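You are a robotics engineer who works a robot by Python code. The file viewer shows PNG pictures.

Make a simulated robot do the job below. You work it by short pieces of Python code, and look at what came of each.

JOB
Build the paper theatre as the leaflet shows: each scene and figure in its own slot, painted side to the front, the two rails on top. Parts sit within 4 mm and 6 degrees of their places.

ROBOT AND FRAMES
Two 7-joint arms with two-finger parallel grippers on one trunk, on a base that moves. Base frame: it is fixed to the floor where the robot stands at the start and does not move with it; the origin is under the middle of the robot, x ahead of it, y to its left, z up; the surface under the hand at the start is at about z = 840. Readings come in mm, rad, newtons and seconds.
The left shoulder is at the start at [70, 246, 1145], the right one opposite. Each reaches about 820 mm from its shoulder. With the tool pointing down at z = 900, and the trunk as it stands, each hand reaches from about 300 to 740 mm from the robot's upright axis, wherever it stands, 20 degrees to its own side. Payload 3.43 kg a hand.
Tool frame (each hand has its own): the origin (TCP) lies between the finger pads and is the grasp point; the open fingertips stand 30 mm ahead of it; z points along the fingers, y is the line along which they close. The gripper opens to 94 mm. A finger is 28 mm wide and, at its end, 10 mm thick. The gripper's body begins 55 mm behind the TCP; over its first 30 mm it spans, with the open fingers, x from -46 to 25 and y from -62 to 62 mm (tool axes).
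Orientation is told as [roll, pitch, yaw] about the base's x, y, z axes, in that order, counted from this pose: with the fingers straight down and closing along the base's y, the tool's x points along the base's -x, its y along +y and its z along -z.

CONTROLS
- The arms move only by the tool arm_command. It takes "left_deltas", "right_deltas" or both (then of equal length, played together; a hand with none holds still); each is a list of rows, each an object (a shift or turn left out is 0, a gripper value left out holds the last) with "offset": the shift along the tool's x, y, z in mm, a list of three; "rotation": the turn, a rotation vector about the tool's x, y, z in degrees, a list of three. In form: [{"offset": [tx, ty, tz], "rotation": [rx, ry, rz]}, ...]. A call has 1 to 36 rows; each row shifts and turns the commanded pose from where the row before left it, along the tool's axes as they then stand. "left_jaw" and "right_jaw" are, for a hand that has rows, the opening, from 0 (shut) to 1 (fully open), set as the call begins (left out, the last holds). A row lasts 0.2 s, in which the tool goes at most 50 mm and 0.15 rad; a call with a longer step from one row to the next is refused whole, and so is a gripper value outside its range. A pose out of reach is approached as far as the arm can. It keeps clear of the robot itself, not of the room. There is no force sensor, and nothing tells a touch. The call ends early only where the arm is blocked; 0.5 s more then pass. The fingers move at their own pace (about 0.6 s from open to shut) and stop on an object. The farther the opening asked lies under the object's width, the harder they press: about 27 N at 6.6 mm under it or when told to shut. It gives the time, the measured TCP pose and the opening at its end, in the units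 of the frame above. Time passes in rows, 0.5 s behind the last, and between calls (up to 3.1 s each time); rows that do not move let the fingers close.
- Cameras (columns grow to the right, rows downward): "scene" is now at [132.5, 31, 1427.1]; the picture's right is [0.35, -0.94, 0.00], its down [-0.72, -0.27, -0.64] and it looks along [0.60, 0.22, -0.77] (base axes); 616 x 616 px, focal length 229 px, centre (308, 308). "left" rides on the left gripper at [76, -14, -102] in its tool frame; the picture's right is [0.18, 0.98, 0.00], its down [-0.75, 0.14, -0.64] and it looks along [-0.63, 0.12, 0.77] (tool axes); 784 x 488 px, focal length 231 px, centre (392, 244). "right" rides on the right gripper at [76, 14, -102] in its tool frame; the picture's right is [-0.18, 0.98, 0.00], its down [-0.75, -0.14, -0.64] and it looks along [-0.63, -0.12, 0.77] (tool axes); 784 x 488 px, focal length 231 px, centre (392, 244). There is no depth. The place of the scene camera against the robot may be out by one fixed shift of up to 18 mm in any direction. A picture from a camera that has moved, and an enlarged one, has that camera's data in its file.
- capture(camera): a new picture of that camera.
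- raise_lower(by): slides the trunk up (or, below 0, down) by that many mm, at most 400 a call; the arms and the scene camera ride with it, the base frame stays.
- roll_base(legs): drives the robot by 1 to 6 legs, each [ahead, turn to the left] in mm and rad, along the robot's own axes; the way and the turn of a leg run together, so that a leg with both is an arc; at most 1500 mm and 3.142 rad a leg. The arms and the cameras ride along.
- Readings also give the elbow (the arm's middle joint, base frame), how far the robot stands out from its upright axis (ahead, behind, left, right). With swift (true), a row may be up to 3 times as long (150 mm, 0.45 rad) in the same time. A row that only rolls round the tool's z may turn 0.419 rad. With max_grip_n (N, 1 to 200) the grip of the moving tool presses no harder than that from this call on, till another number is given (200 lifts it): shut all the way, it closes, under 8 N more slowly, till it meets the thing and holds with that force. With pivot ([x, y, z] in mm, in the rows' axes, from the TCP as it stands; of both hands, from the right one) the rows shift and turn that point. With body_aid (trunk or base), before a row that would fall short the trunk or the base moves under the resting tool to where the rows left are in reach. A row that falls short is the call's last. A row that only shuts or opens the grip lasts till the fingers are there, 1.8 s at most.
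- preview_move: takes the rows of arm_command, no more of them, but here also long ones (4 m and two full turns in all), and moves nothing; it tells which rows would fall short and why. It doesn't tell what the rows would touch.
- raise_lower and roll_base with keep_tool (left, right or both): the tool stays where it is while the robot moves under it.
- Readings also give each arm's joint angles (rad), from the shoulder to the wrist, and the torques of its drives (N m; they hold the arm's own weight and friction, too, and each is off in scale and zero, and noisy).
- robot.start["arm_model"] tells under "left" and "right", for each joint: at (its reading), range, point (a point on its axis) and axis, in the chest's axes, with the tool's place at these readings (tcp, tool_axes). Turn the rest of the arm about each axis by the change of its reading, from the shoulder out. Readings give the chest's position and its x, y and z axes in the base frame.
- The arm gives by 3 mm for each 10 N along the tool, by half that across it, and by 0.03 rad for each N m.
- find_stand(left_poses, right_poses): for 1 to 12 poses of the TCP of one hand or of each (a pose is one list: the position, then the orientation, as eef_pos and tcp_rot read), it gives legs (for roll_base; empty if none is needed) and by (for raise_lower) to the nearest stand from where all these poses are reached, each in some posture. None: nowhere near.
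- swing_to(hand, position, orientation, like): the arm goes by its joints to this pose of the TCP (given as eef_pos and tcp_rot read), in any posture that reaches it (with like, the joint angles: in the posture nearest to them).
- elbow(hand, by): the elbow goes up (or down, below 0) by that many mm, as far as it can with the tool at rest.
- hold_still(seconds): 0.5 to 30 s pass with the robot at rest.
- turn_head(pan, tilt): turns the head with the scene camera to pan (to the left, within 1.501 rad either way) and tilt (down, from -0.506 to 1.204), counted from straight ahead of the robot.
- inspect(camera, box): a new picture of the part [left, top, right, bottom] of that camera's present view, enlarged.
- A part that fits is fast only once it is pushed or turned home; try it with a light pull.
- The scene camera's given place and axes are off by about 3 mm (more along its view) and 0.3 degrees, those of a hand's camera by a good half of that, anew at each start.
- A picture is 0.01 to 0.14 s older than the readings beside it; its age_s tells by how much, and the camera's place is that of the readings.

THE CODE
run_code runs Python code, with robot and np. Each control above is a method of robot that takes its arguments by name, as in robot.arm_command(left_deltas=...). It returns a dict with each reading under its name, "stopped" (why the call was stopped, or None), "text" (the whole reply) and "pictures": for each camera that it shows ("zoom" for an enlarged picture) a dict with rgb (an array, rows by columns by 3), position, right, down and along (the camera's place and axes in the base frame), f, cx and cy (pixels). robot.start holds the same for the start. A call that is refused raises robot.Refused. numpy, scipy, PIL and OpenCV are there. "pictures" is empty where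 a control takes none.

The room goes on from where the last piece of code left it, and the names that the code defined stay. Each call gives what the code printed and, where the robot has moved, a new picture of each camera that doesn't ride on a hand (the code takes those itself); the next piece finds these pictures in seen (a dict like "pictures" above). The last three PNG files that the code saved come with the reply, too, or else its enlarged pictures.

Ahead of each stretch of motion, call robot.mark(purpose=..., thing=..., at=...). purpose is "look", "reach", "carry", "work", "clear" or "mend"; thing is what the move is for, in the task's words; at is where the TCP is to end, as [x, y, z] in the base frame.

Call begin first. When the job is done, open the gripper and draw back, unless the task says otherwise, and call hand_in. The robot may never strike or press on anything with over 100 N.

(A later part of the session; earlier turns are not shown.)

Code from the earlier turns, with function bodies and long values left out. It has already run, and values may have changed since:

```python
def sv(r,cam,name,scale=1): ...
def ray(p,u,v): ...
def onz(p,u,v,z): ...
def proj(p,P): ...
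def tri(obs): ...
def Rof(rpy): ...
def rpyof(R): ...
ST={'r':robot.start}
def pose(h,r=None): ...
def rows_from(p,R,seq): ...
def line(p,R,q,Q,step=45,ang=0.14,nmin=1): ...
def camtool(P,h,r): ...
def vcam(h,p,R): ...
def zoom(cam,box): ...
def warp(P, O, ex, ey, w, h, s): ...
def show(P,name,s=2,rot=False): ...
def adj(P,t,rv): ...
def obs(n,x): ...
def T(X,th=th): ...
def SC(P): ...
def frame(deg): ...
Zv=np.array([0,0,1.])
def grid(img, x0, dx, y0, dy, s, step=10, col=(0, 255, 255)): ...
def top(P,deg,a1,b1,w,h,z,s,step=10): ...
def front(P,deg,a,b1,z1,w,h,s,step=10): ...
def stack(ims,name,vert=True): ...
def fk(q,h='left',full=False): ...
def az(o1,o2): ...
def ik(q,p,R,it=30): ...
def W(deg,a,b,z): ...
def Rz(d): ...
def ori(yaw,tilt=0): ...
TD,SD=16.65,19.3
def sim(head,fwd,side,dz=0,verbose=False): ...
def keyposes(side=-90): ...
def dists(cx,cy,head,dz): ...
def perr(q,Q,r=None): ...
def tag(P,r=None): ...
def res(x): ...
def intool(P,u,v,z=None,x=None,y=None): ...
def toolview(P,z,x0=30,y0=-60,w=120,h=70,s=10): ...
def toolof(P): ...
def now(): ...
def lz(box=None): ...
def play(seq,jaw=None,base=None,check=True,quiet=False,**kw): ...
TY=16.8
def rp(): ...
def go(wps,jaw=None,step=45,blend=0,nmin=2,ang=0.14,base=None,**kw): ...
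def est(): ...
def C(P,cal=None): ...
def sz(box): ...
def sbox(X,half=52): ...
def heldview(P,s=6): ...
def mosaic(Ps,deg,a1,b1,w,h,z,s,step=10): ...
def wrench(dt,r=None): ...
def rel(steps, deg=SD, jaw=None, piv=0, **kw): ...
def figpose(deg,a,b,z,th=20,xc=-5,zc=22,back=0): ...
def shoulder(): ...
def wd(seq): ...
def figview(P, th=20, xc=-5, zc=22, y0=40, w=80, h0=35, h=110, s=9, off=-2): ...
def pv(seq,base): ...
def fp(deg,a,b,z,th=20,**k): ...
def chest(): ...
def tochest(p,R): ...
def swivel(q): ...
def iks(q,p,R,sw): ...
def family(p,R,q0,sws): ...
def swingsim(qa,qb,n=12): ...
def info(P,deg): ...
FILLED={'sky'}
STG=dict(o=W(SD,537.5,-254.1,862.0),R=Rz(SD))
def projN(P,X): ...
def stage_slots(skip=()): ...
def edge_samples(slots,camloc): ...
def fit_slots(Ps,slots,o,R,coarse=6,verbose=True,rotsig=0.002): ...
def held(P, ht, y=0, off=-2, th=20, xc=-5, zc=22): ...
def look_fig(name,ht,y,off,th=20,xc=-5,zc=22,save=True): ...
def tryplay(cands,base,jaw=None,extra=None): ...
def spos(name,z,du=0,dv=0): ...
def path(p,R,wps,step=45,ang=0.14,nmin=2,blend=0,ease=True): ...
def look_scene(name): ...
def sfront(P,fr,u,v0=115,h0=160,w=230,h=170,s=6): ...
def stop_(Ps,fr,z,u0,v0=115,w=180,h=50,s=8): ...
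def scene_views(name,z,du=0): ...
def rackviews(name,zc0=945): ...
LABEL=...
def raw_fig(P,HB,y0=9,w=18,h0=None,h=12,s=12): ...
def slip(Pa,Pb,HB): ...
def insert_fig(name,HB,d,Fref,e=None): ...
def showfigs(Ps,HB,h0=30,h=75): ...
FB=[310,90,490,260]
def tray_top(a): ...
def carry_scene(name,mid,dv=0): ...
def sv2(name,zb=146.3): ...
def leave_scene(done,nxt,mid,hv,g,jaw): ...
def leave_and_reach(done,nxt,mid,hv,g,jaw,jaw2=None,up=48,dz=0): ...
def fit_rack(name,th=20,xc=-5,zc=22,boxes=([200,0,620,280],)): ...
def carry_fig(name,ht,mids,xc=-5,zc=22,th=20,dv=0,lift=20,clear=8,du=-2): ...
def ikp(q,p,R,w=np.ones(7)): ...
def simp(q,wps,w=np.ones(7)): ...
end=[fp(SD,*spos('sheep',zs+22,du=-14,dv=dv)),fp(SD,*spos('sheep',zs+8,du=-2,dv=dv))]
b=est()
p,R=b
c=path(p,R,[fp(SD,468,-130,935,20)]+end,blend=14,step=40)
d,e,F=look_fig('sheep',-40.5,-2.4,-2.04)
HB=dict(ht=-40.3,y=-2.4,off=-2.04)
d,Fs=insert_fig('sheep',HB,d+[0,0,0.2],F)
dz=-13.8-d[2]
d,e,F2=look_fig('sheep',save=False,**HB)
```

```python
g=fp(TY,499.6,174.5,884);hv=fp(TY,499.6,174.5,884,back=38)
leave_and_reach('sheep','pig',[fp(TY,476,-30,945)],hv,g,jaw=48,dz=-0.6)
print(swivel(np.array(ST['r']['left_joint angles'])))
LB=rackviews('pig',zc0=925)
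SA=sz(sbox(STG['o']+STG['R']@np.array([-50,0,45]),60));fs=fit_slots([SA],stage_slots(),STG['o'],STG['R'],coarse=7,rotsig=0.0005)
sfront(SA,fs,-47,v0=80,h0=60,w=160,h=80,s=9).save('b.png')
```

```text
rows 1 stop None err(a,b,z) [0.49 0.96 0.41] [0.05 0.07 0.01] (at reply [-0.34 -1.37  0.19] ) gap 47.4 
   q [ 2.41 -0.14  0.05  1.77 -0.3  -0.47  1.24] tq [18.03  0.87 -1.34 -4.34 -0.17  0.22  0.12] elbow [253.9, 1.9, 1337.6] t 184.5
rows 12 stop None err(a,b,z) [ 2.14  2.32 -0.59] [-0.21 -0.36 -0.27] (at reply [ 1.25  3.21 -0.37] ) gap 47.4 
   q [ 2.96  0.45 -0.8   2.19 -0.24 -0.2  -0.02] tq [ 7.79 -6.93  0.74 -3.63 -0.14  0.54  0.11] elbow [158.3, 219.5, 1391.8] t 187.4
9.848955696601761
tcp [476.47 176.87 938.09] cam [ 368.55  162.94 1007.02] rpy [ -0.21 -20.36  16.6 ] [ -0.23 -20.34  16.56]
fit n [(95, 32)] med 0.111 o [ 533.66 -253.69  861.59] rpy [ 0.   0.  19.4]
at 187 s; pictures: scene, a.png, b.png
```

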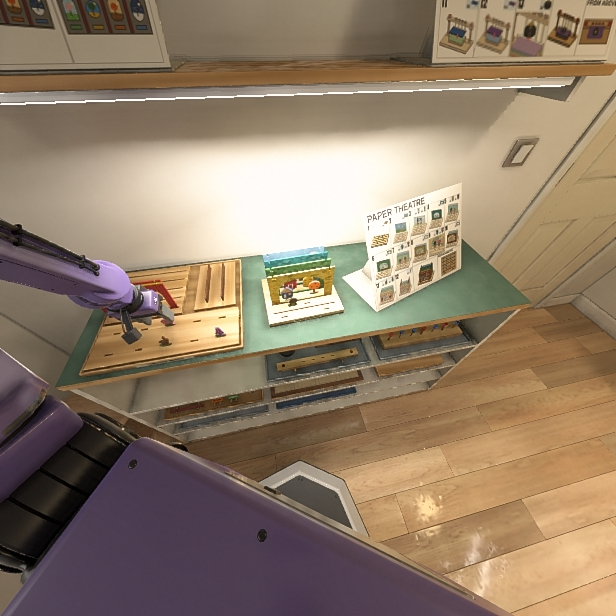

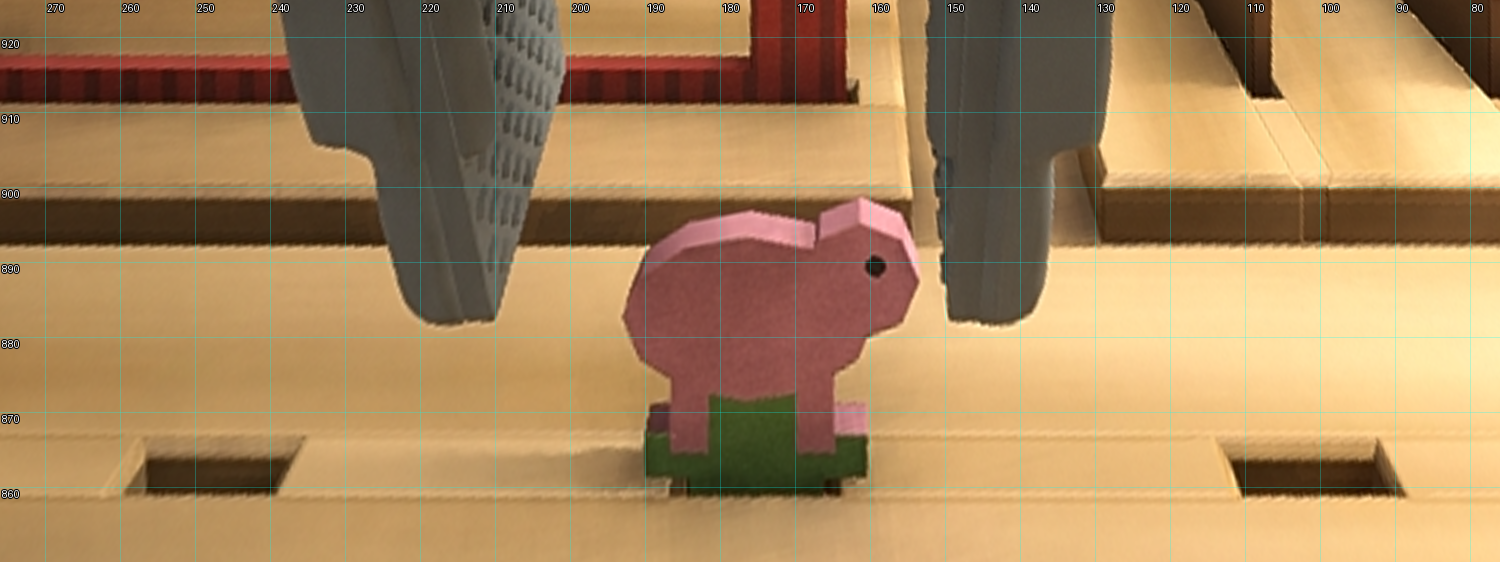

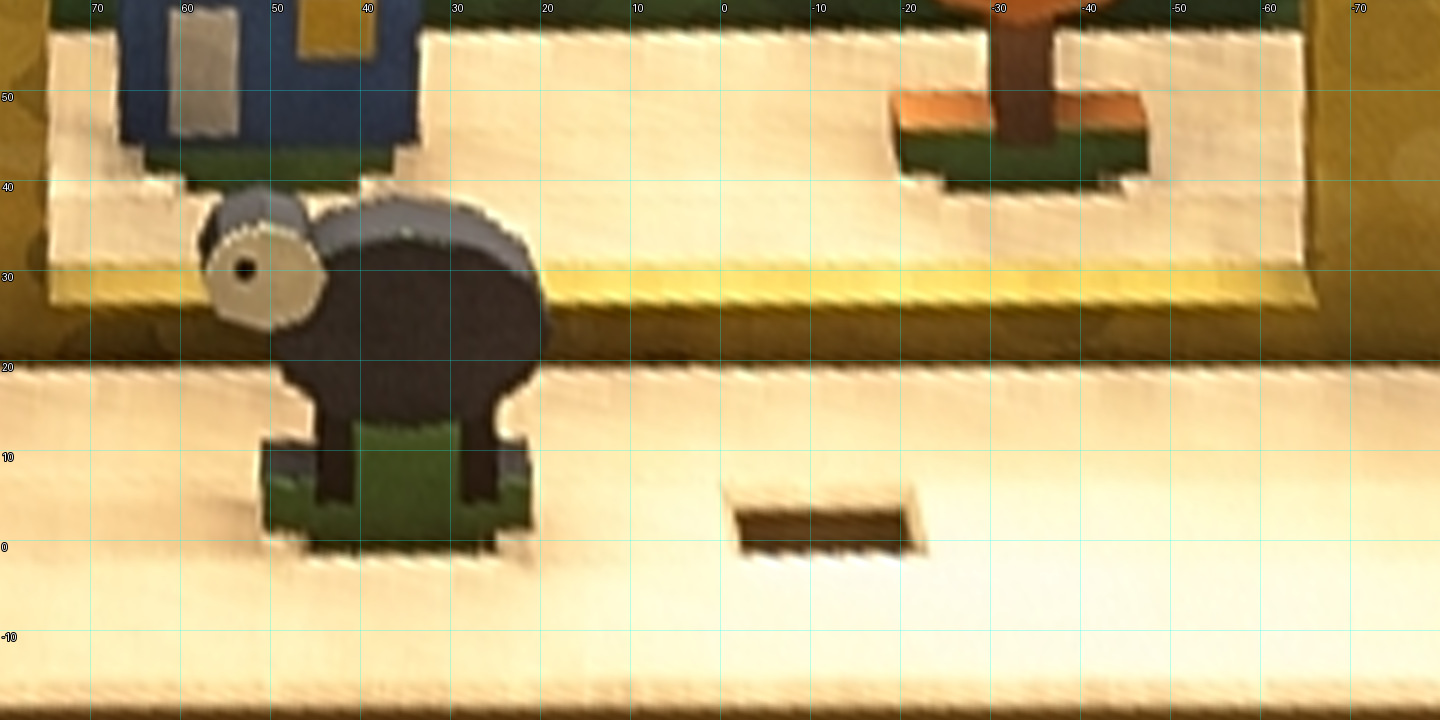

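```python
go([fp(TY,499.8,173.2,886.3)],jaw=50.5,step=14,base=LB['tool'])
F0=lz(FB);info(F0,TY);figview(F0,20,-5,22,y0=35,w=70,h=90).save('a.png')
```

```text
rows 4 stop None err(a,b,z) [ 0.79 -1.4  -0.81] [-0.05  0.37  0.15] (at reply [-0.64 -1.62 -0.06] ) gap 50.7 
   q [ 2.83  0.51 -0.74  2.13 -0.24 -0.13 -0.01] tq [ 9.04 -6.36  0.78 -3.71 -0.16  0.55  0.05] elbow [190.6, 224.6, 1371.3] t 188.6
tcp [488.4  171.82 904.45] cam [381.47 156.95 974.72] rpy [ -0.06 -19.63  16.97] [  0.06 -19.65  17.02]
at 189 s; pictures: scene, a.png
```

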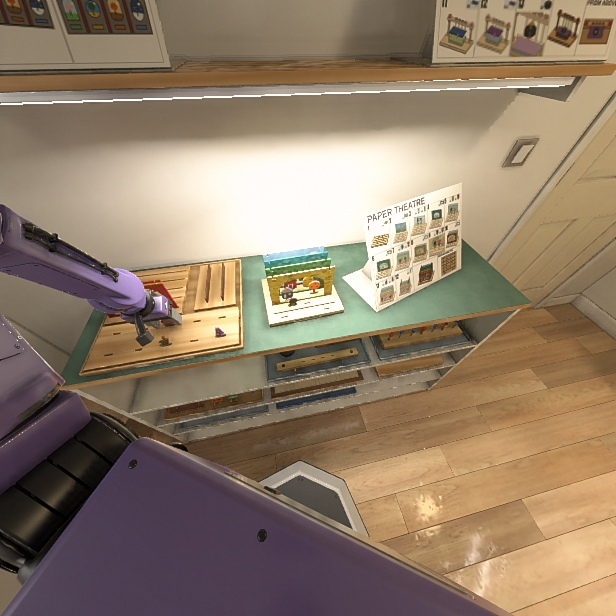

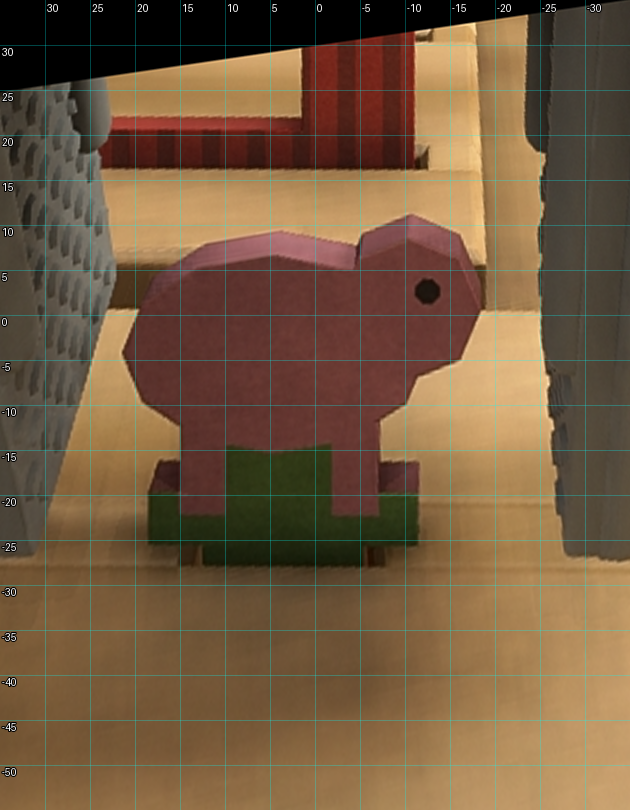

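```python
rel([(0,1.35,-0.3)],deg=TY,jaw=0,check=False)
c,fr,_=fit_rack('pig')
F1=lz(FB);figview(F1,20,-5,22,y0=35,w=70,h=90,off=-2-c[0]).save('a.png')
```

```text
rows 1 stop None err(a,b,z) [-0.06  0.66  0.13] [-0.05 -0.31  0.04] (at reply [-0.63  0.82 -0.13] ) gap 38.7 
   q [ 2.83  0.51 -0.74  2.13 -0.24 -0.13 -0.02] tq [ 9.08 -6.   -0.19 -2.77 -0.13  0.13  0.07] elbow [194.9, 228.1, 1370.5] t 189.3
fit n [(50, 20)] med 0.073 o [437.25 157.86 860.  ] rpy [ 0.02 -0.01 16.79]
contact point vs rack slot [-0.13 -3.03 25.67] => off -1.87 turn [-0.06  0.06  0.24]
at 189 s; pictures: scene, a.png
```

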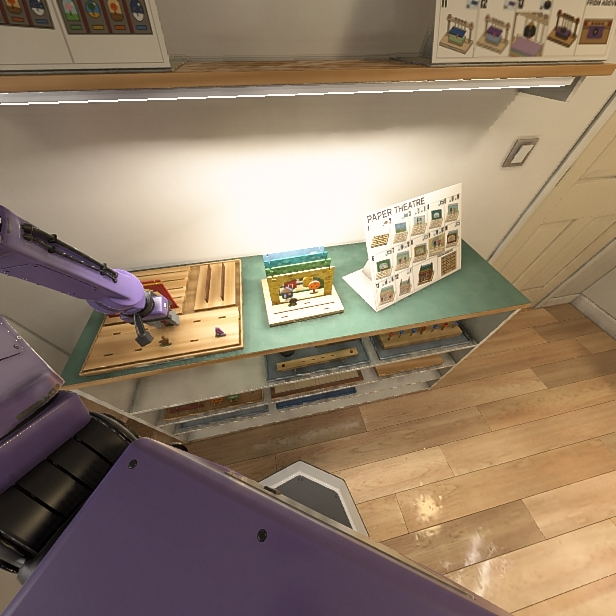

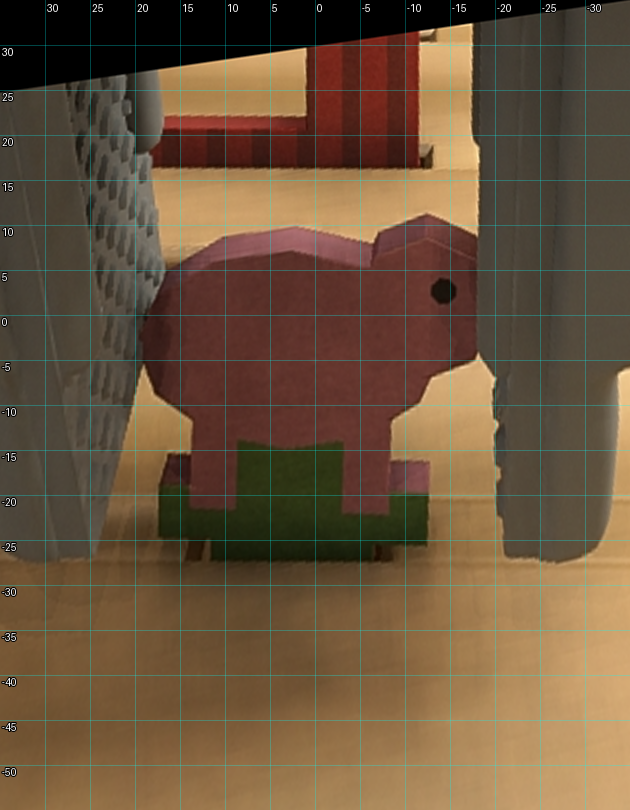

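```python
mids=[[fp(TY,490,130,938,t1),fp(TY,478,-10,942,t2),fp(SD,464,-150,935,t3)] for t1,t2,t3 in ((20,20,20),(14,10,18))]
carry_fig('pig',-39.5,mids,dv=-3.8)
print(swivel(np.array(ST['r']['left_joint angles'])))
d,e,F=look_fig('pig',-39.5,2.9,-1.87)
```

```text
rows 16 stop None err(a,b,z) [-1.02  1.53 -0.7 ] [ 0.21  0.14 -0.29] (at reply [-2.16  1.52 -1.56] ) gap 38.7 
   q [ 2.39 -0.24  0.08  1.63 -0.12 -0.6   1.22] tq [19.14  2.45 -1.64 -4.43 -0.33  0.33  0.14] elbow [247.5, -24.3, 1329.4] t 193.3
-6.8247214423997775
fit n [(92, 32)] med 0.067 o [ 537.63 -254.24  862.39] rpy [ 0.05 -0.01 19.25]
pig tab offset [-3.9   1.59  6.51] turn [ 0.16  0.14 -0.24]
at 193 s; pictures: scene, b.png
```

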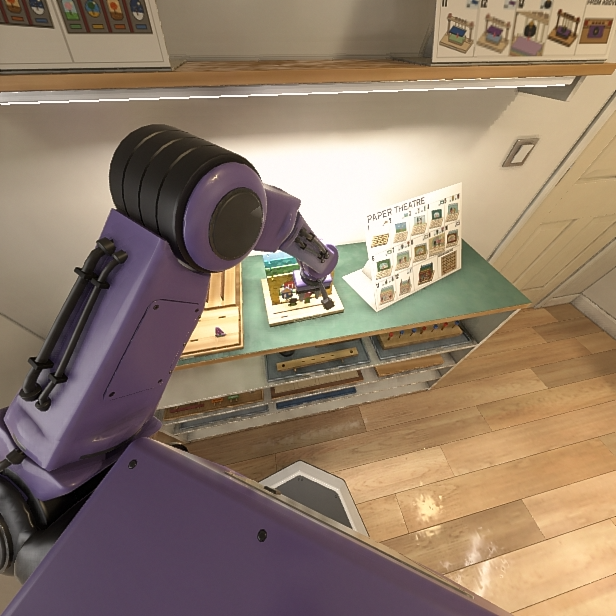

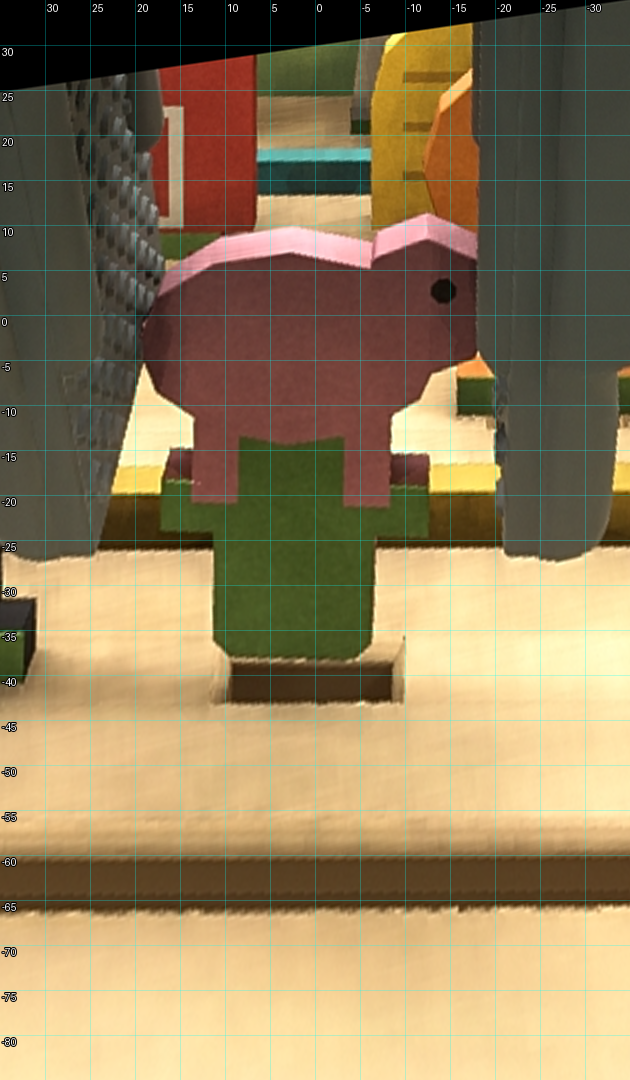

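```python
HB=dict(ht=-39.45,y=2.7,off=-0.82);d=d+[1.05,-0.2,0]
def ins12(name,HB,d,dvt=0,**k):
    d=d-[0,dvt,0];dz=2.8-d[2]
    rel([(-d[0]*.8,-d[1]*.8,dz*.5),(-d[0]*.1,-d[1]*.1,dz*.5)],check=False)
    d,e,F=look_fig(name,save=False,**HB,**k);d=d-[0,dvt,0]
    if np.abs(d[:2]).max()>2.2: print('STOP: far off');return d,F
    dz=-4-d[2]
    rel([(-d[0]*.95,-d[1]*.95,-0.5),(0,0,(dz+.5)*.45),(0,0,(dz+.5)*.55)],check=False)
    d,e,F=look_fig(name,save=False,**HB,**k);return d,F
d,F2=ins12('pig',HB,d,dvt=-0.1)
stack([figview(x,20,-5,22,y0=55,w=90,h=80,off=-1.87) for x in (F,F2)]).save('a.png') if False else None
figview(F2,20,-5,22,y0=55,w=95,h=85,off=-1.87).save('a.png')
```

```text
rows 2 stop None err(a,b,z) [-0.19  0.52 -0.06] [-0.04 -0.06  0.15] (at reply [ 0.33 -0.91  0.18] ) gap 38.7 
   q [ 2.38 -0.24  0.07  1.62 -0.12 -0.6   1.21] tq [18.69  1.65 -2.02 -4.85 -0.22  0.29  0.1 ] elbow [246.7, -26.4, 1328.1] t 194.2
fit n [(91, 30)] med 0.055 o [ 536.73 -253.74  861.52] rpy [-0.    0.   19.42]
pig tab offset [-0.17  0.17  3.21] turn [ 0.14  0.12 -0.23]
rows 3 stop None err(a,b,z) [1.35 0.26 2.46] [ 0.05 -0.19 -0.03] (at reply [-1.59  0.51  0.43] ) gap 38.7 
   q [ 2.36 -0.24  0.07  1.61 -0.12 -0.59  1.22] tq [17.12  1.61 -1.38 -4.3  -0.12  0.37  0.13] elbow [250.5, -27.9, 1321.7] t 195.2
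fit n [(88, 24)] med 0.056 o [ 538.65 -252.91  862.42] rpy [ 0.02 -0.   19.26]
pig tab offset [-0.15 -1.49 -2.29] turn [ 0.18 -0.01 -0.15]
at 195 s; pictures: scene, a.png
```

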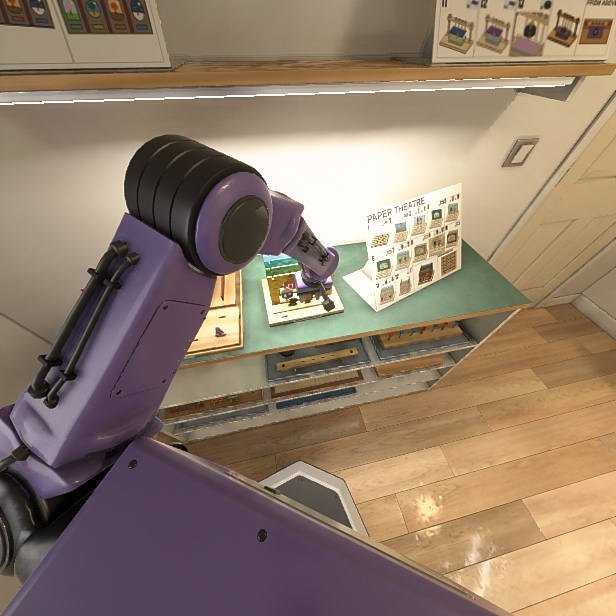

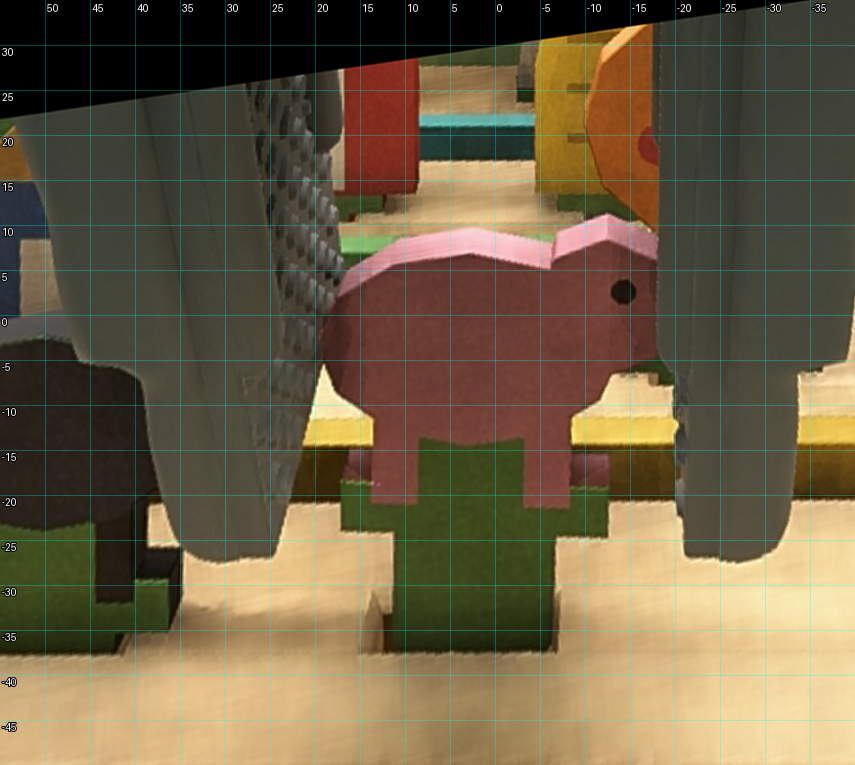

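```python
rel([(0.1,1.25,0.4),(0,0,-1.2),(0,0,-1.2)],check=False)
d,e,F3=look_fig('pig',save=False,**HB);figview(F3,20,-5,22,y0=55,w=95,h=85,off=-1.87).save('a.png')
```

```text
rows 3 stop None err(a,b,z) [-0.39 -0.99 -2.11] [0.06 0.2  0.11] (at reply [-0.59 -1.44 -2.71] ) gap 38.7 
   q [ 2.35 -0.24  0.07  1.61 -0.13 -0.59  1.22] tq [19.05  1.7  -1.8  -4.87 -0.1   0.27  0.13] elbow [250.3, -27.1, 1321.1] t 196.0
fit n [(86, 24)] med 0.061 o [ 536.57 -253.34  861.54] rpy [ 0.01  0.   19.29]
pig tab offset [-0.09 -0.56 -6.59] turn [ 0.23  0.22 -0.15]
at 196 s; pictures: scene, a.png
```

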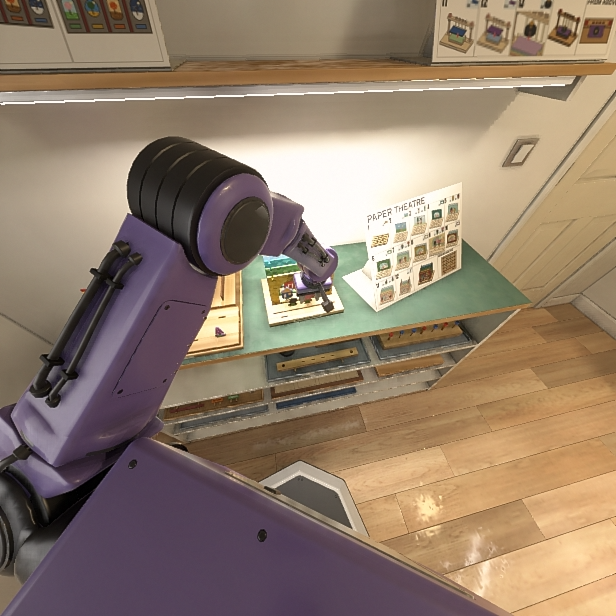

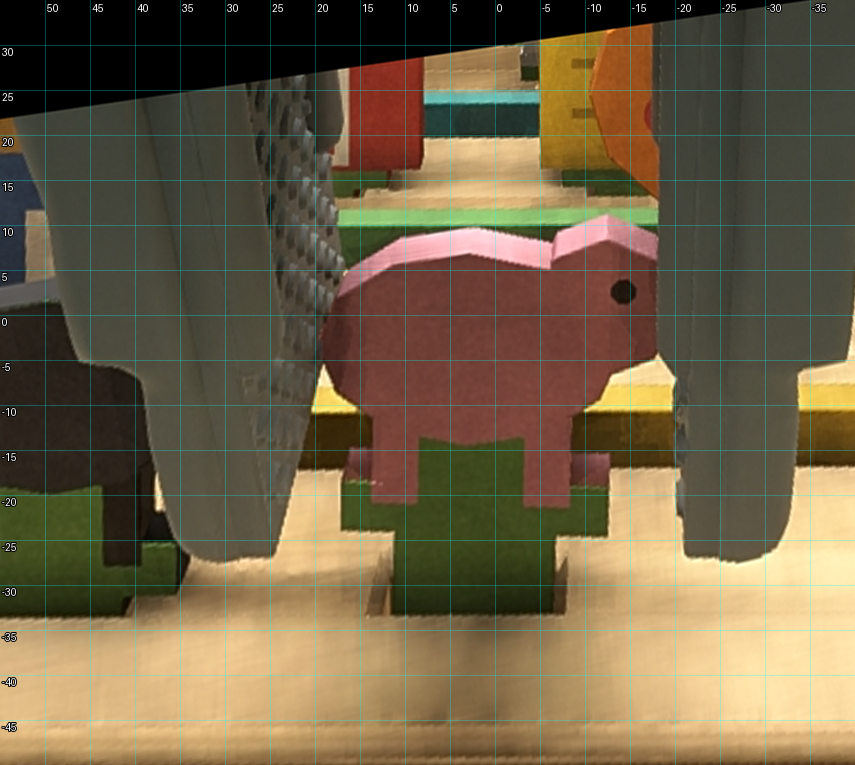

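```python
rel([(0.4,0.6,-2.4),(0.2,0.1,-2.4),(0,0,-2.3)],check=False)
d,e,F3=look_fig('pig',save=False,**HB);figview(F3,20,-5,22,y0=55,w=95,h=85,off=-1.87).save('a.png')
```

```text
rows 3 stop None err(a,b,z) [-0.67  0.1   1.7 ] [-0.14 -0.13 -0.08] (at reply [-1.15  1.53  1.4 ] ) gap 38.7 
   q [ 2.34 -0.25  0.06  1.61 -0.13 -0.57  1.21] tq [18.05  2.24 -2.07 -3.91 -0.34  0.15  0.01] elbow [254.9, -29.3, 1319.2] t 197.0
fit n [(82, 24)] med 0.061 o [ 536.45 -253.87  861.6 ] rpy [ 0.    0.   19.23]
pig tab offset [ -0.01   0.37 -12.34] turn [ 0.12  0.1  -0.15]
at 197 s; pictures: scene, a.png
```

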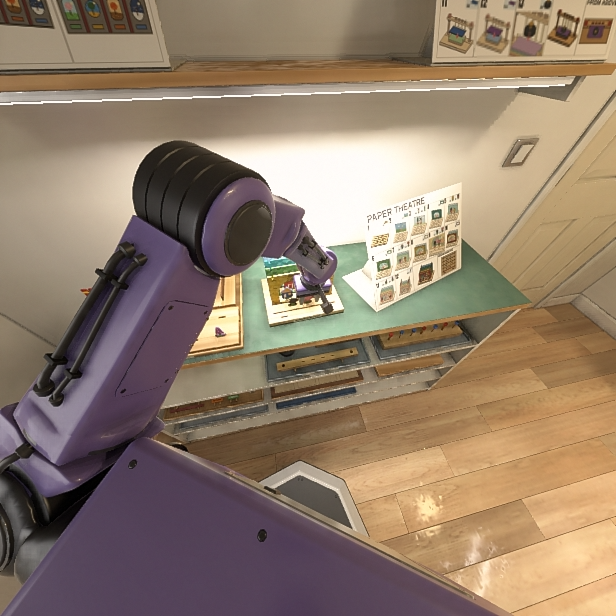

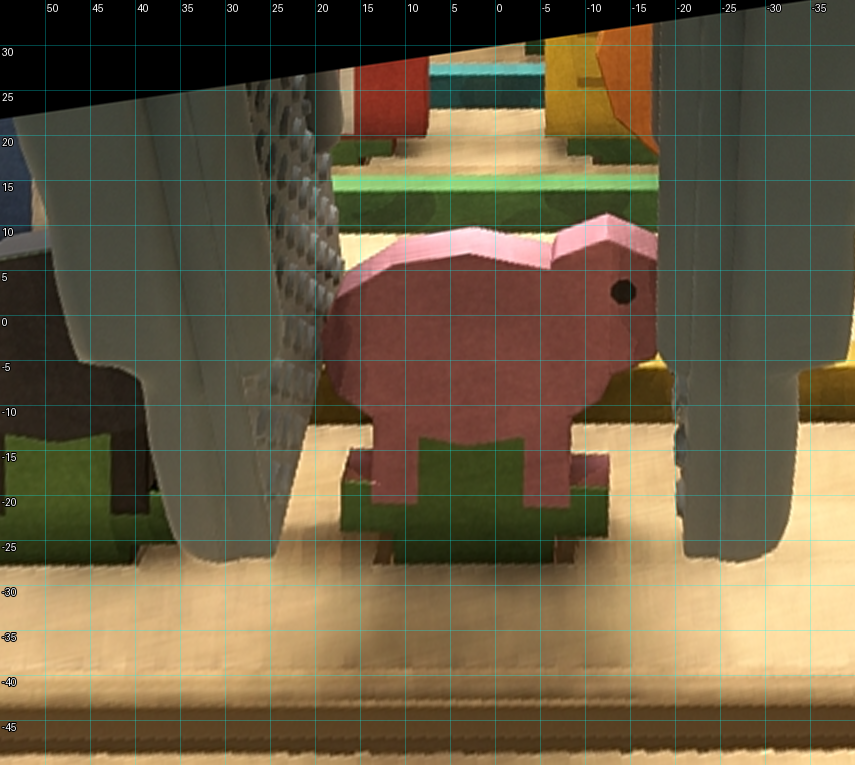

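```python
p,R=est();ea,eb=frame(SD);out=p-ea*28+Zv*48
g=(W(TY,570.5,263,992),ori(TY-90));hv=(W(TY,570.5,263,1035),ori(TY-90))
mid=[(W(TY,470,-100,1005),ori(SD-22,10)),(W(TY,520,130,1038),ori(TY-68,1))]
def back_path(p,R,s):
    ax=-R[:,2]
    c=[(p+ax*k,R) for k in (3,8,16,27)]
    return c+path(*c[-1],[(out,R)]+mid+[hv],blend=20,step=s)
for s in (45,34): c=back_path(p,R,s);print(len(c),pv(c+[g],(p,R)))
robot.mark(purpose='clear',thing=LABEL['pig'],at=list(map(float,out)))
rel([(0,-0.6,-0.8)],jaw=42.6,check=False);FILLED.add('pig')
F4=lz(FB);figview(F4,20,-5,22,y0=55,w=95,h=85,off=-1.87).save('a.png')
d,e,_=look_fig('pig',save=False,**HB)
```

```text
20 every row is in reach
24 every row is in reach
rows 1 stop None err(a,b,z) [ 1.3   0.02 -2.64] [ 0.06 -0.03 -0.08] (at reply [-0.65  0.08 -2.05] ) gap 42.9 
   q [ 2.33 -0.25  0.06  1.61 -0.13 -0.56  1.21] tq [19.16  1.8  -1.82 -4.54 -0.21  0.24  0.11] elbow [255.8, -29.8, 1318.4] t 197.6
fit n [(80, 24)] med 0.055 o [ 537.4  -253.85  860.56] rpy [ 0.02 -0.   19.22]
pig tab offset [  0.12   0.51 -14.88] turn [ 0.16  0.1  -0.14]
at 198 s; pictures: scene, a.png
```

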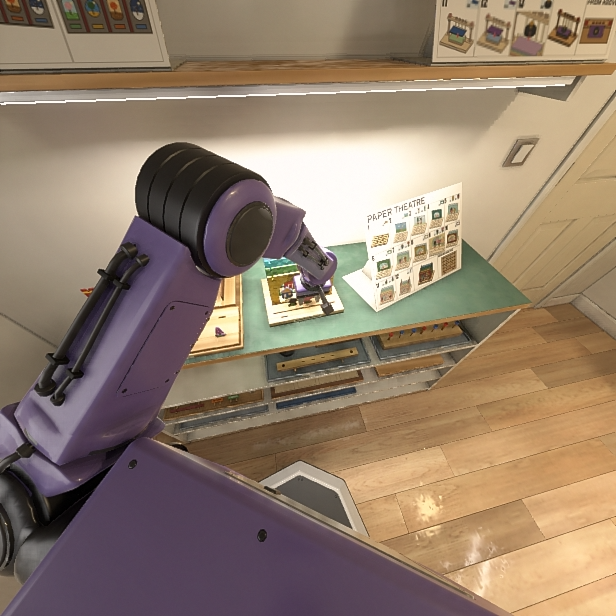

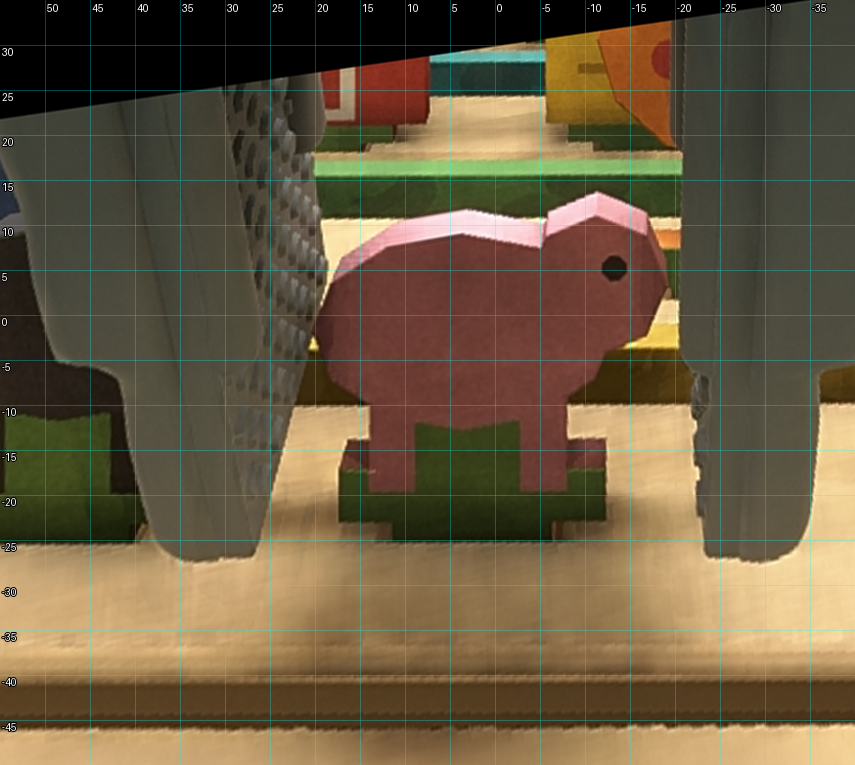

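```python
robot.mark(purpose='reach',thing=LABEL['red'],at=list(map(float,g[0])))
b=est();p,R=b;out=p-ea*28+Zv*48
def back_path(p,R,s):
    ax=-R[:,2]
    c=[(p+ax*k,R) for k in (2.5,6,11,18,28)]
    return c+path(*c[-1],[(out,R)]+mid+[hv],blend=20,step=s)
tryplay([back_path(p,R,s) for s in (45,34)],b,extra=[g])
print(swivel(np.array(ST['r']['left_joint angles'])))
LB=tray_top(570.5)
SA=sz(sbox(STG['o']+STG['R']@np.array([-50,0,45]),60));fs=fit_slots([SA],stage_slots(),STG['o'],STG['R'],coarse=7,rotsig=0.0005)
sfront(SA,fs,-47,v0=80,h0=60,w=160,h=80,s=9).save('a.png')
```

```text
rows 21 stop None err(a,b,z) [0.71 1.09 2.29] [0.19 0.31 0.16] (at reply [0.7  0.02 2.  ] ) gap 42.9 
   q [ 2.75  0.6  -0.73  1.34  0.21 -1.32 -1.47] tq [10.96 -9.3   0.29 -5.49  0.02  0.14  0.06] elbow [207.9, 242.4, 1349.6] t 202.3
7.948943218444355
tcp [ 571.19  264.11 1037.29] cam [ 556.87  340.88 1139.72] rpy [ -0.32   0.18 -73.04] [ -0.23   0.17 -72.94]
fit n [(86, 24)] med 0.084 o [ 533.94 -253.61  861.19] rpy [-0.   0.  19.4]
at 202 s; pictures: scene, b.png, a.png
```

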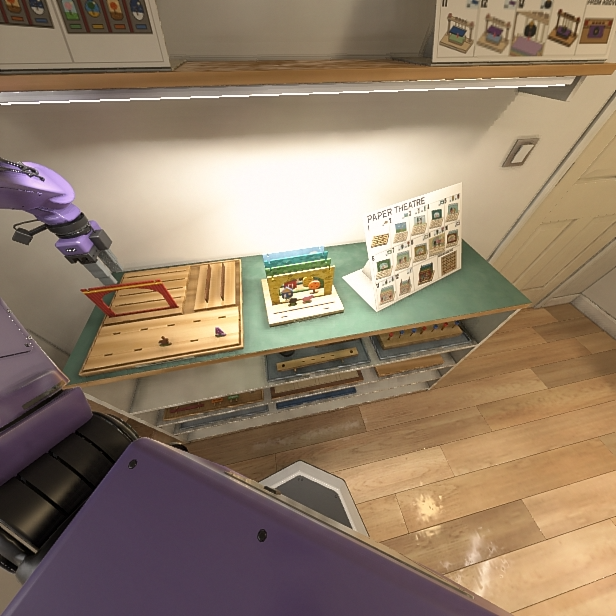

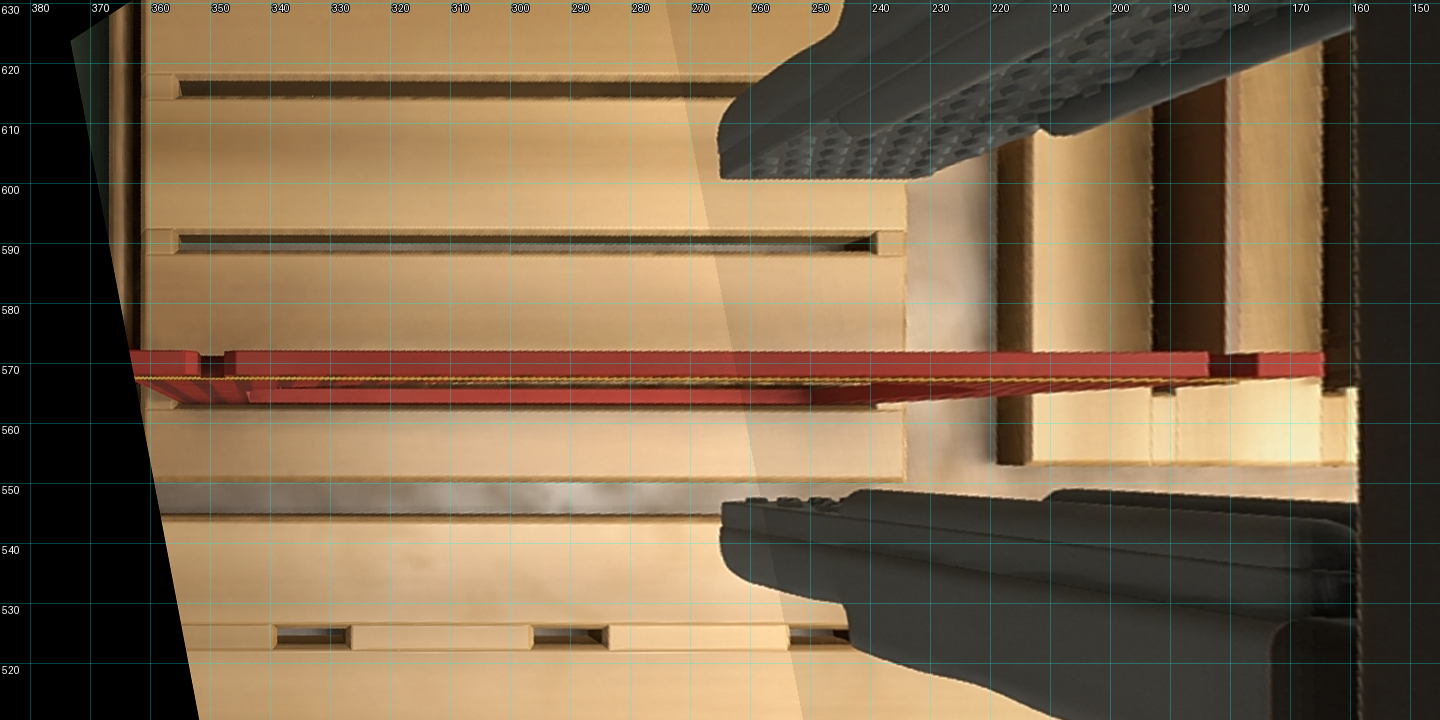

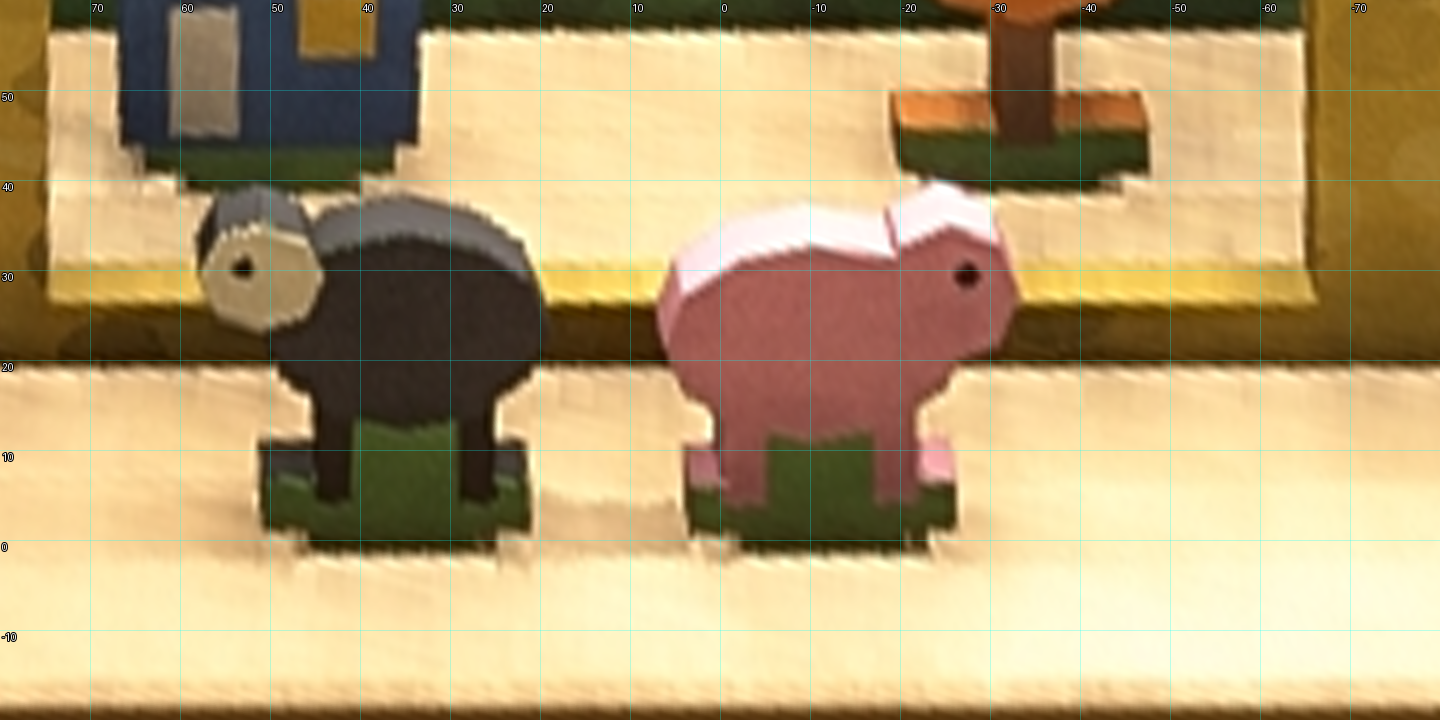

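```python
go([(W(TY,570.0,264.6,991.8),ori(TY-90))],jaw=16,step=16,base=LB['tool'])
LB=lz([230,0,520,170]);info(LB,TY)
toolview(LB,12,x0=110,y0=-25,w=50,h=100,s=9).save('a.png')
```

```text
rows 5 stop None err(a,b,z) [ 1.36 -1.28 -1.3 ] [ 0.07  0.03 -0.2 ] (at reply [ 0.49 -3.05 -1.1 ] ) gap 15.8 
   q [ 2.7   0.65 -0.71  1.38  0.17 -1.19 -1.52] tq [11.92 -8.6   0.46 -5.2  -0.17  0.16  0.02] elbow [219.1, 252.9, 1332.0] t 203.7
tcp [571.39 263.35 990.5 ] cam [ 557.04  340.42 1092.71] rpy [ -0.03   0.07 -73.4 ] [  0.06   0.   -73.34]
at 204 s; pictures: scene, a.png
```

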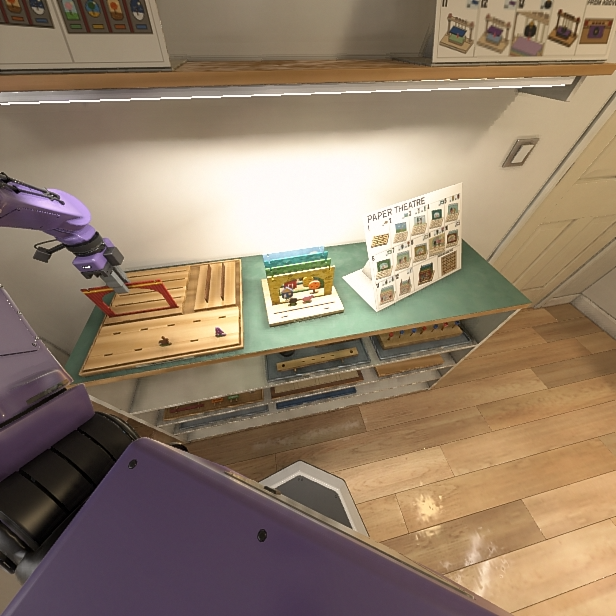

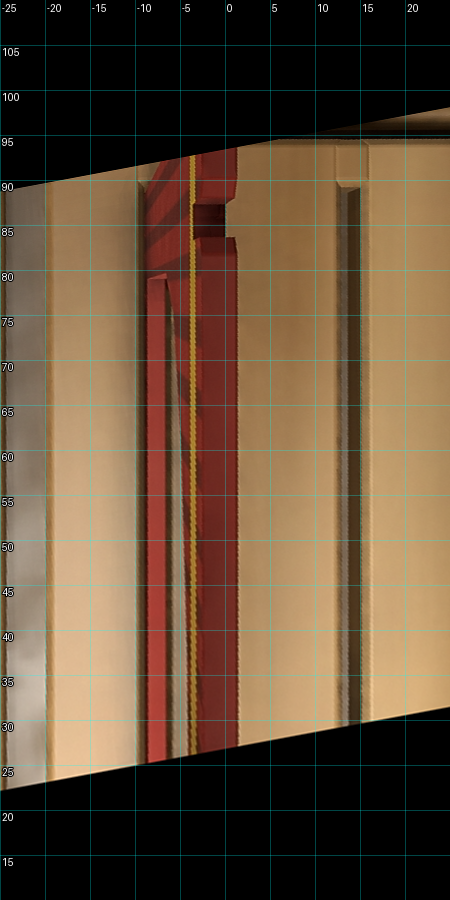

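```python
rel([(-0.4,0.4,0)],deg=TY,jaw=0,check=False)
LB=lz([230,0,520,170]);info(LB,TY);toolview(LB,12,x0=110,y0=-25,w=50,h=70,s=9).save('c.png')
print(ST['r']['left_finger_gap'])
assert 1.5<ST['r']['left_finger_gap']<5
carry_scene('red',[(W(TY,510,130,1043),ori(TY-90)),(W(TY,478,-10,1043),ori(TY-90))])
print(swivel(np.array(ST['r']['left_joint angles'])))
LB,LC,SA,fl,fs=look_scene('red');sv2('red',145.2)
```

```text
rows 1 stop None err(a,b,z) [ 0.58  0.67 -0.4 ] [ 0.04  0.05 -0.02] (at reply [-0.2  -1.14 -0.2 ] ) gap 3.2 
   q [ 2.7   0.65 -0.71  1.38  0.17 -1.19 -1.52] tq [11.25 -8.84  0.61 -5.17  0.02  0.    0.11] elbow [219.1, 252.9, 1332.0] t 204.3
tcp [571.13 263.54 990.2 ] cam [ 556.78  340.6  1092.41] rpy [ -0.04   0.07 -73.39] [ -0.06   0.   -73.34]
3.2
rows 18 stop None err(a,b,z) [-1.69 -0.77  0.5 ] [-0.26 -0.14 -0.3 ] (at reply [-2.22  0.31  0.5 ] ) gap 3.2 
   q [ 2.48 -0.21 -0.07  1.45  0.59 -1.23 -0.68] tq [19.11  1.71 -2.83 -5.42 -0.19  0.17  0.07] elbow [230.5, -8.0, 1353.3] t 208.3
-12.382719291916091
fit n [(10, 8), (10, 8)] med 0.069 o [ 537.99 -254.77  861.56] rpy [ 0.    0.   19.21]
TCP vs slot [ -2.31   0.18 158.94] tool bottom pt [-1.95 -0.5  12.94] turn [-0.27 -0.14 -0.21]
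fit n [(20, 16)] med 0.06 o [ 533.73 -253.59  861.34] rpy [ 0.    0.   19.46]
[-1.95 -0.5  13.74]
at 208 s; pictures: scene, c.png, a.png, b.png
```

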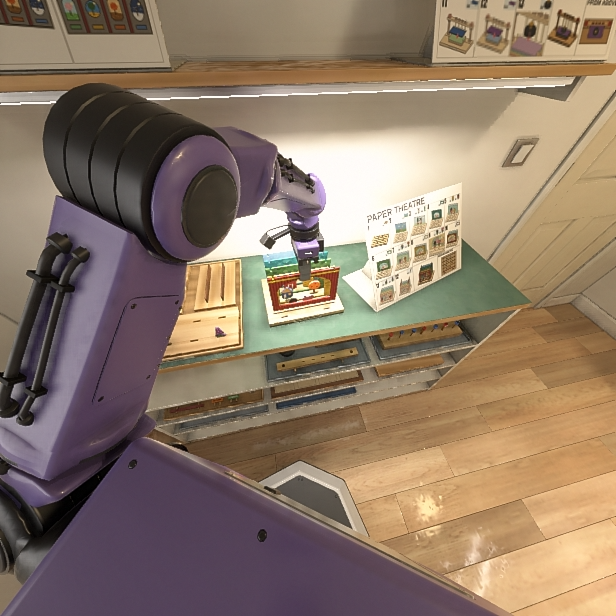

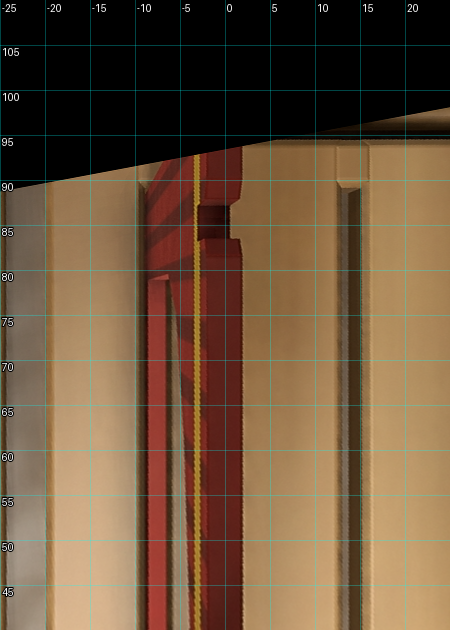

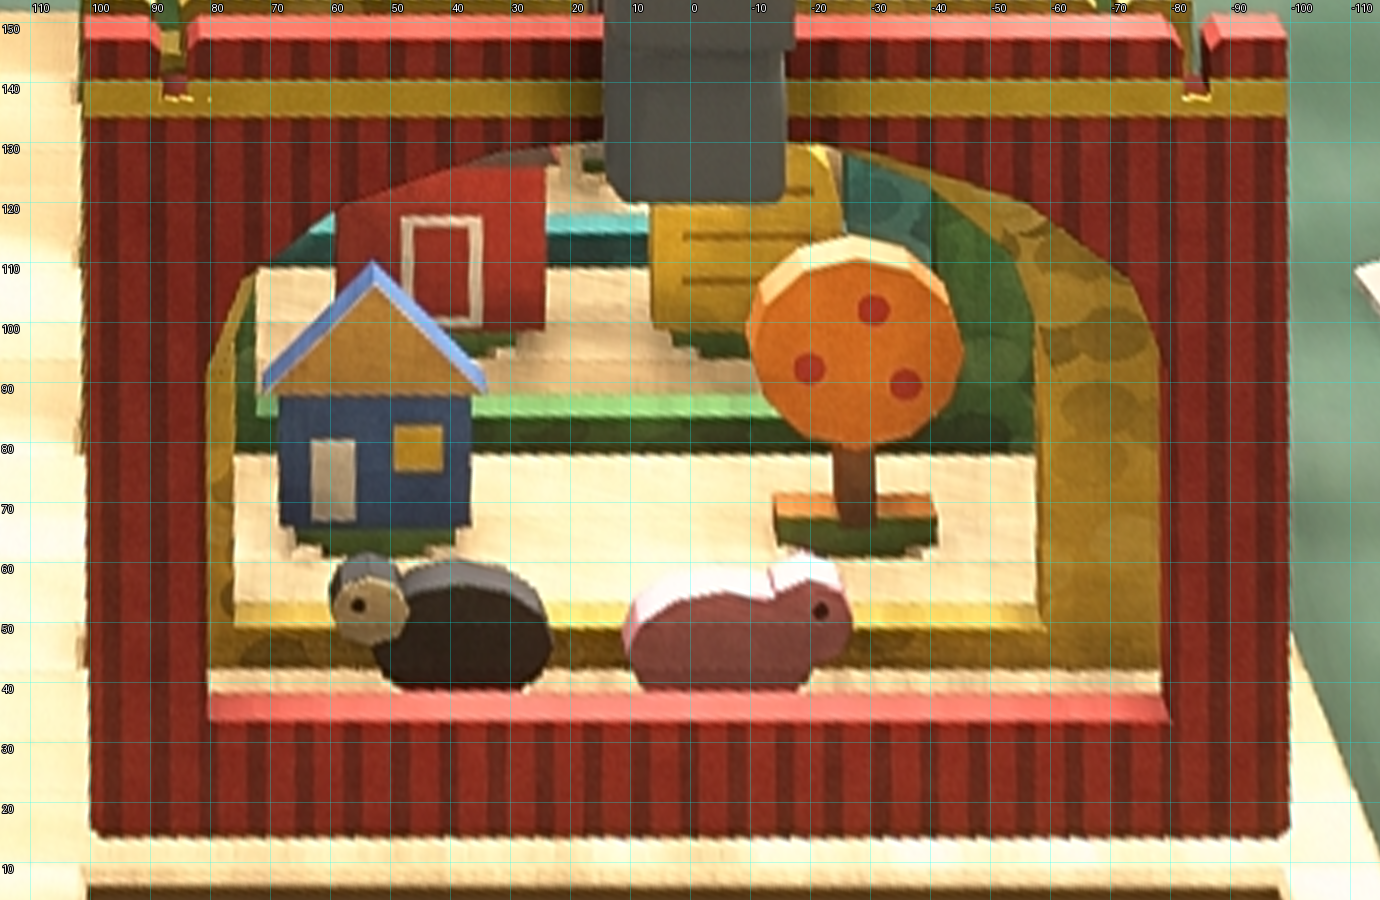

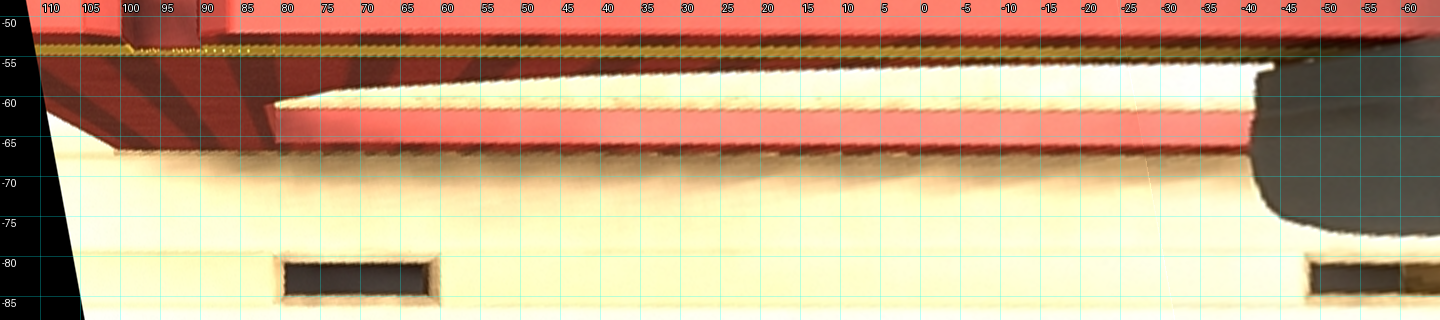

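```python
rel([(1.5,0,-5.6,0.25,0,0.28),(0.2,0,-5.4)],piv=145,check=False)
LB,LC,SA,fl,fs=look_scene('red');sv2('red',144.9)
```

```text
rows 2 stop None err(a,b,z) [1.75 0.55 0.04] [-0.28 -0.05  0.28] (at reply [-0.11  0.1   0.4 ] ) gap 3.2 
   q [ 2.46 -0.21 -0.08  1.44  0.58 -1.21 -0.68] tq [19.38  1.84 -2.56 -5.18 -0.17  0.12  0.06] elbow [238.3, -14.4, 1347.7] t 209.1
fit n [(10, 8), (10, 8)] med 0.073 o [ 538.36 -253.19  861.35] rpy [ 0.   -0.   19.35]
TCP vs slot [  0.54  -0.82 148.19] tool bottom pt [ 1.05 -1.53  2.19] turn [-0.28 -0.2   0.3 ]
fit n [(20, 16)] med 0.056 o [ 533.51 -253.47  861.71] rpy [-0.    0.   19.44]
[ 1.05 -1.52  3.29]
at 209 s; pictures: scene, a.png, b.png
```

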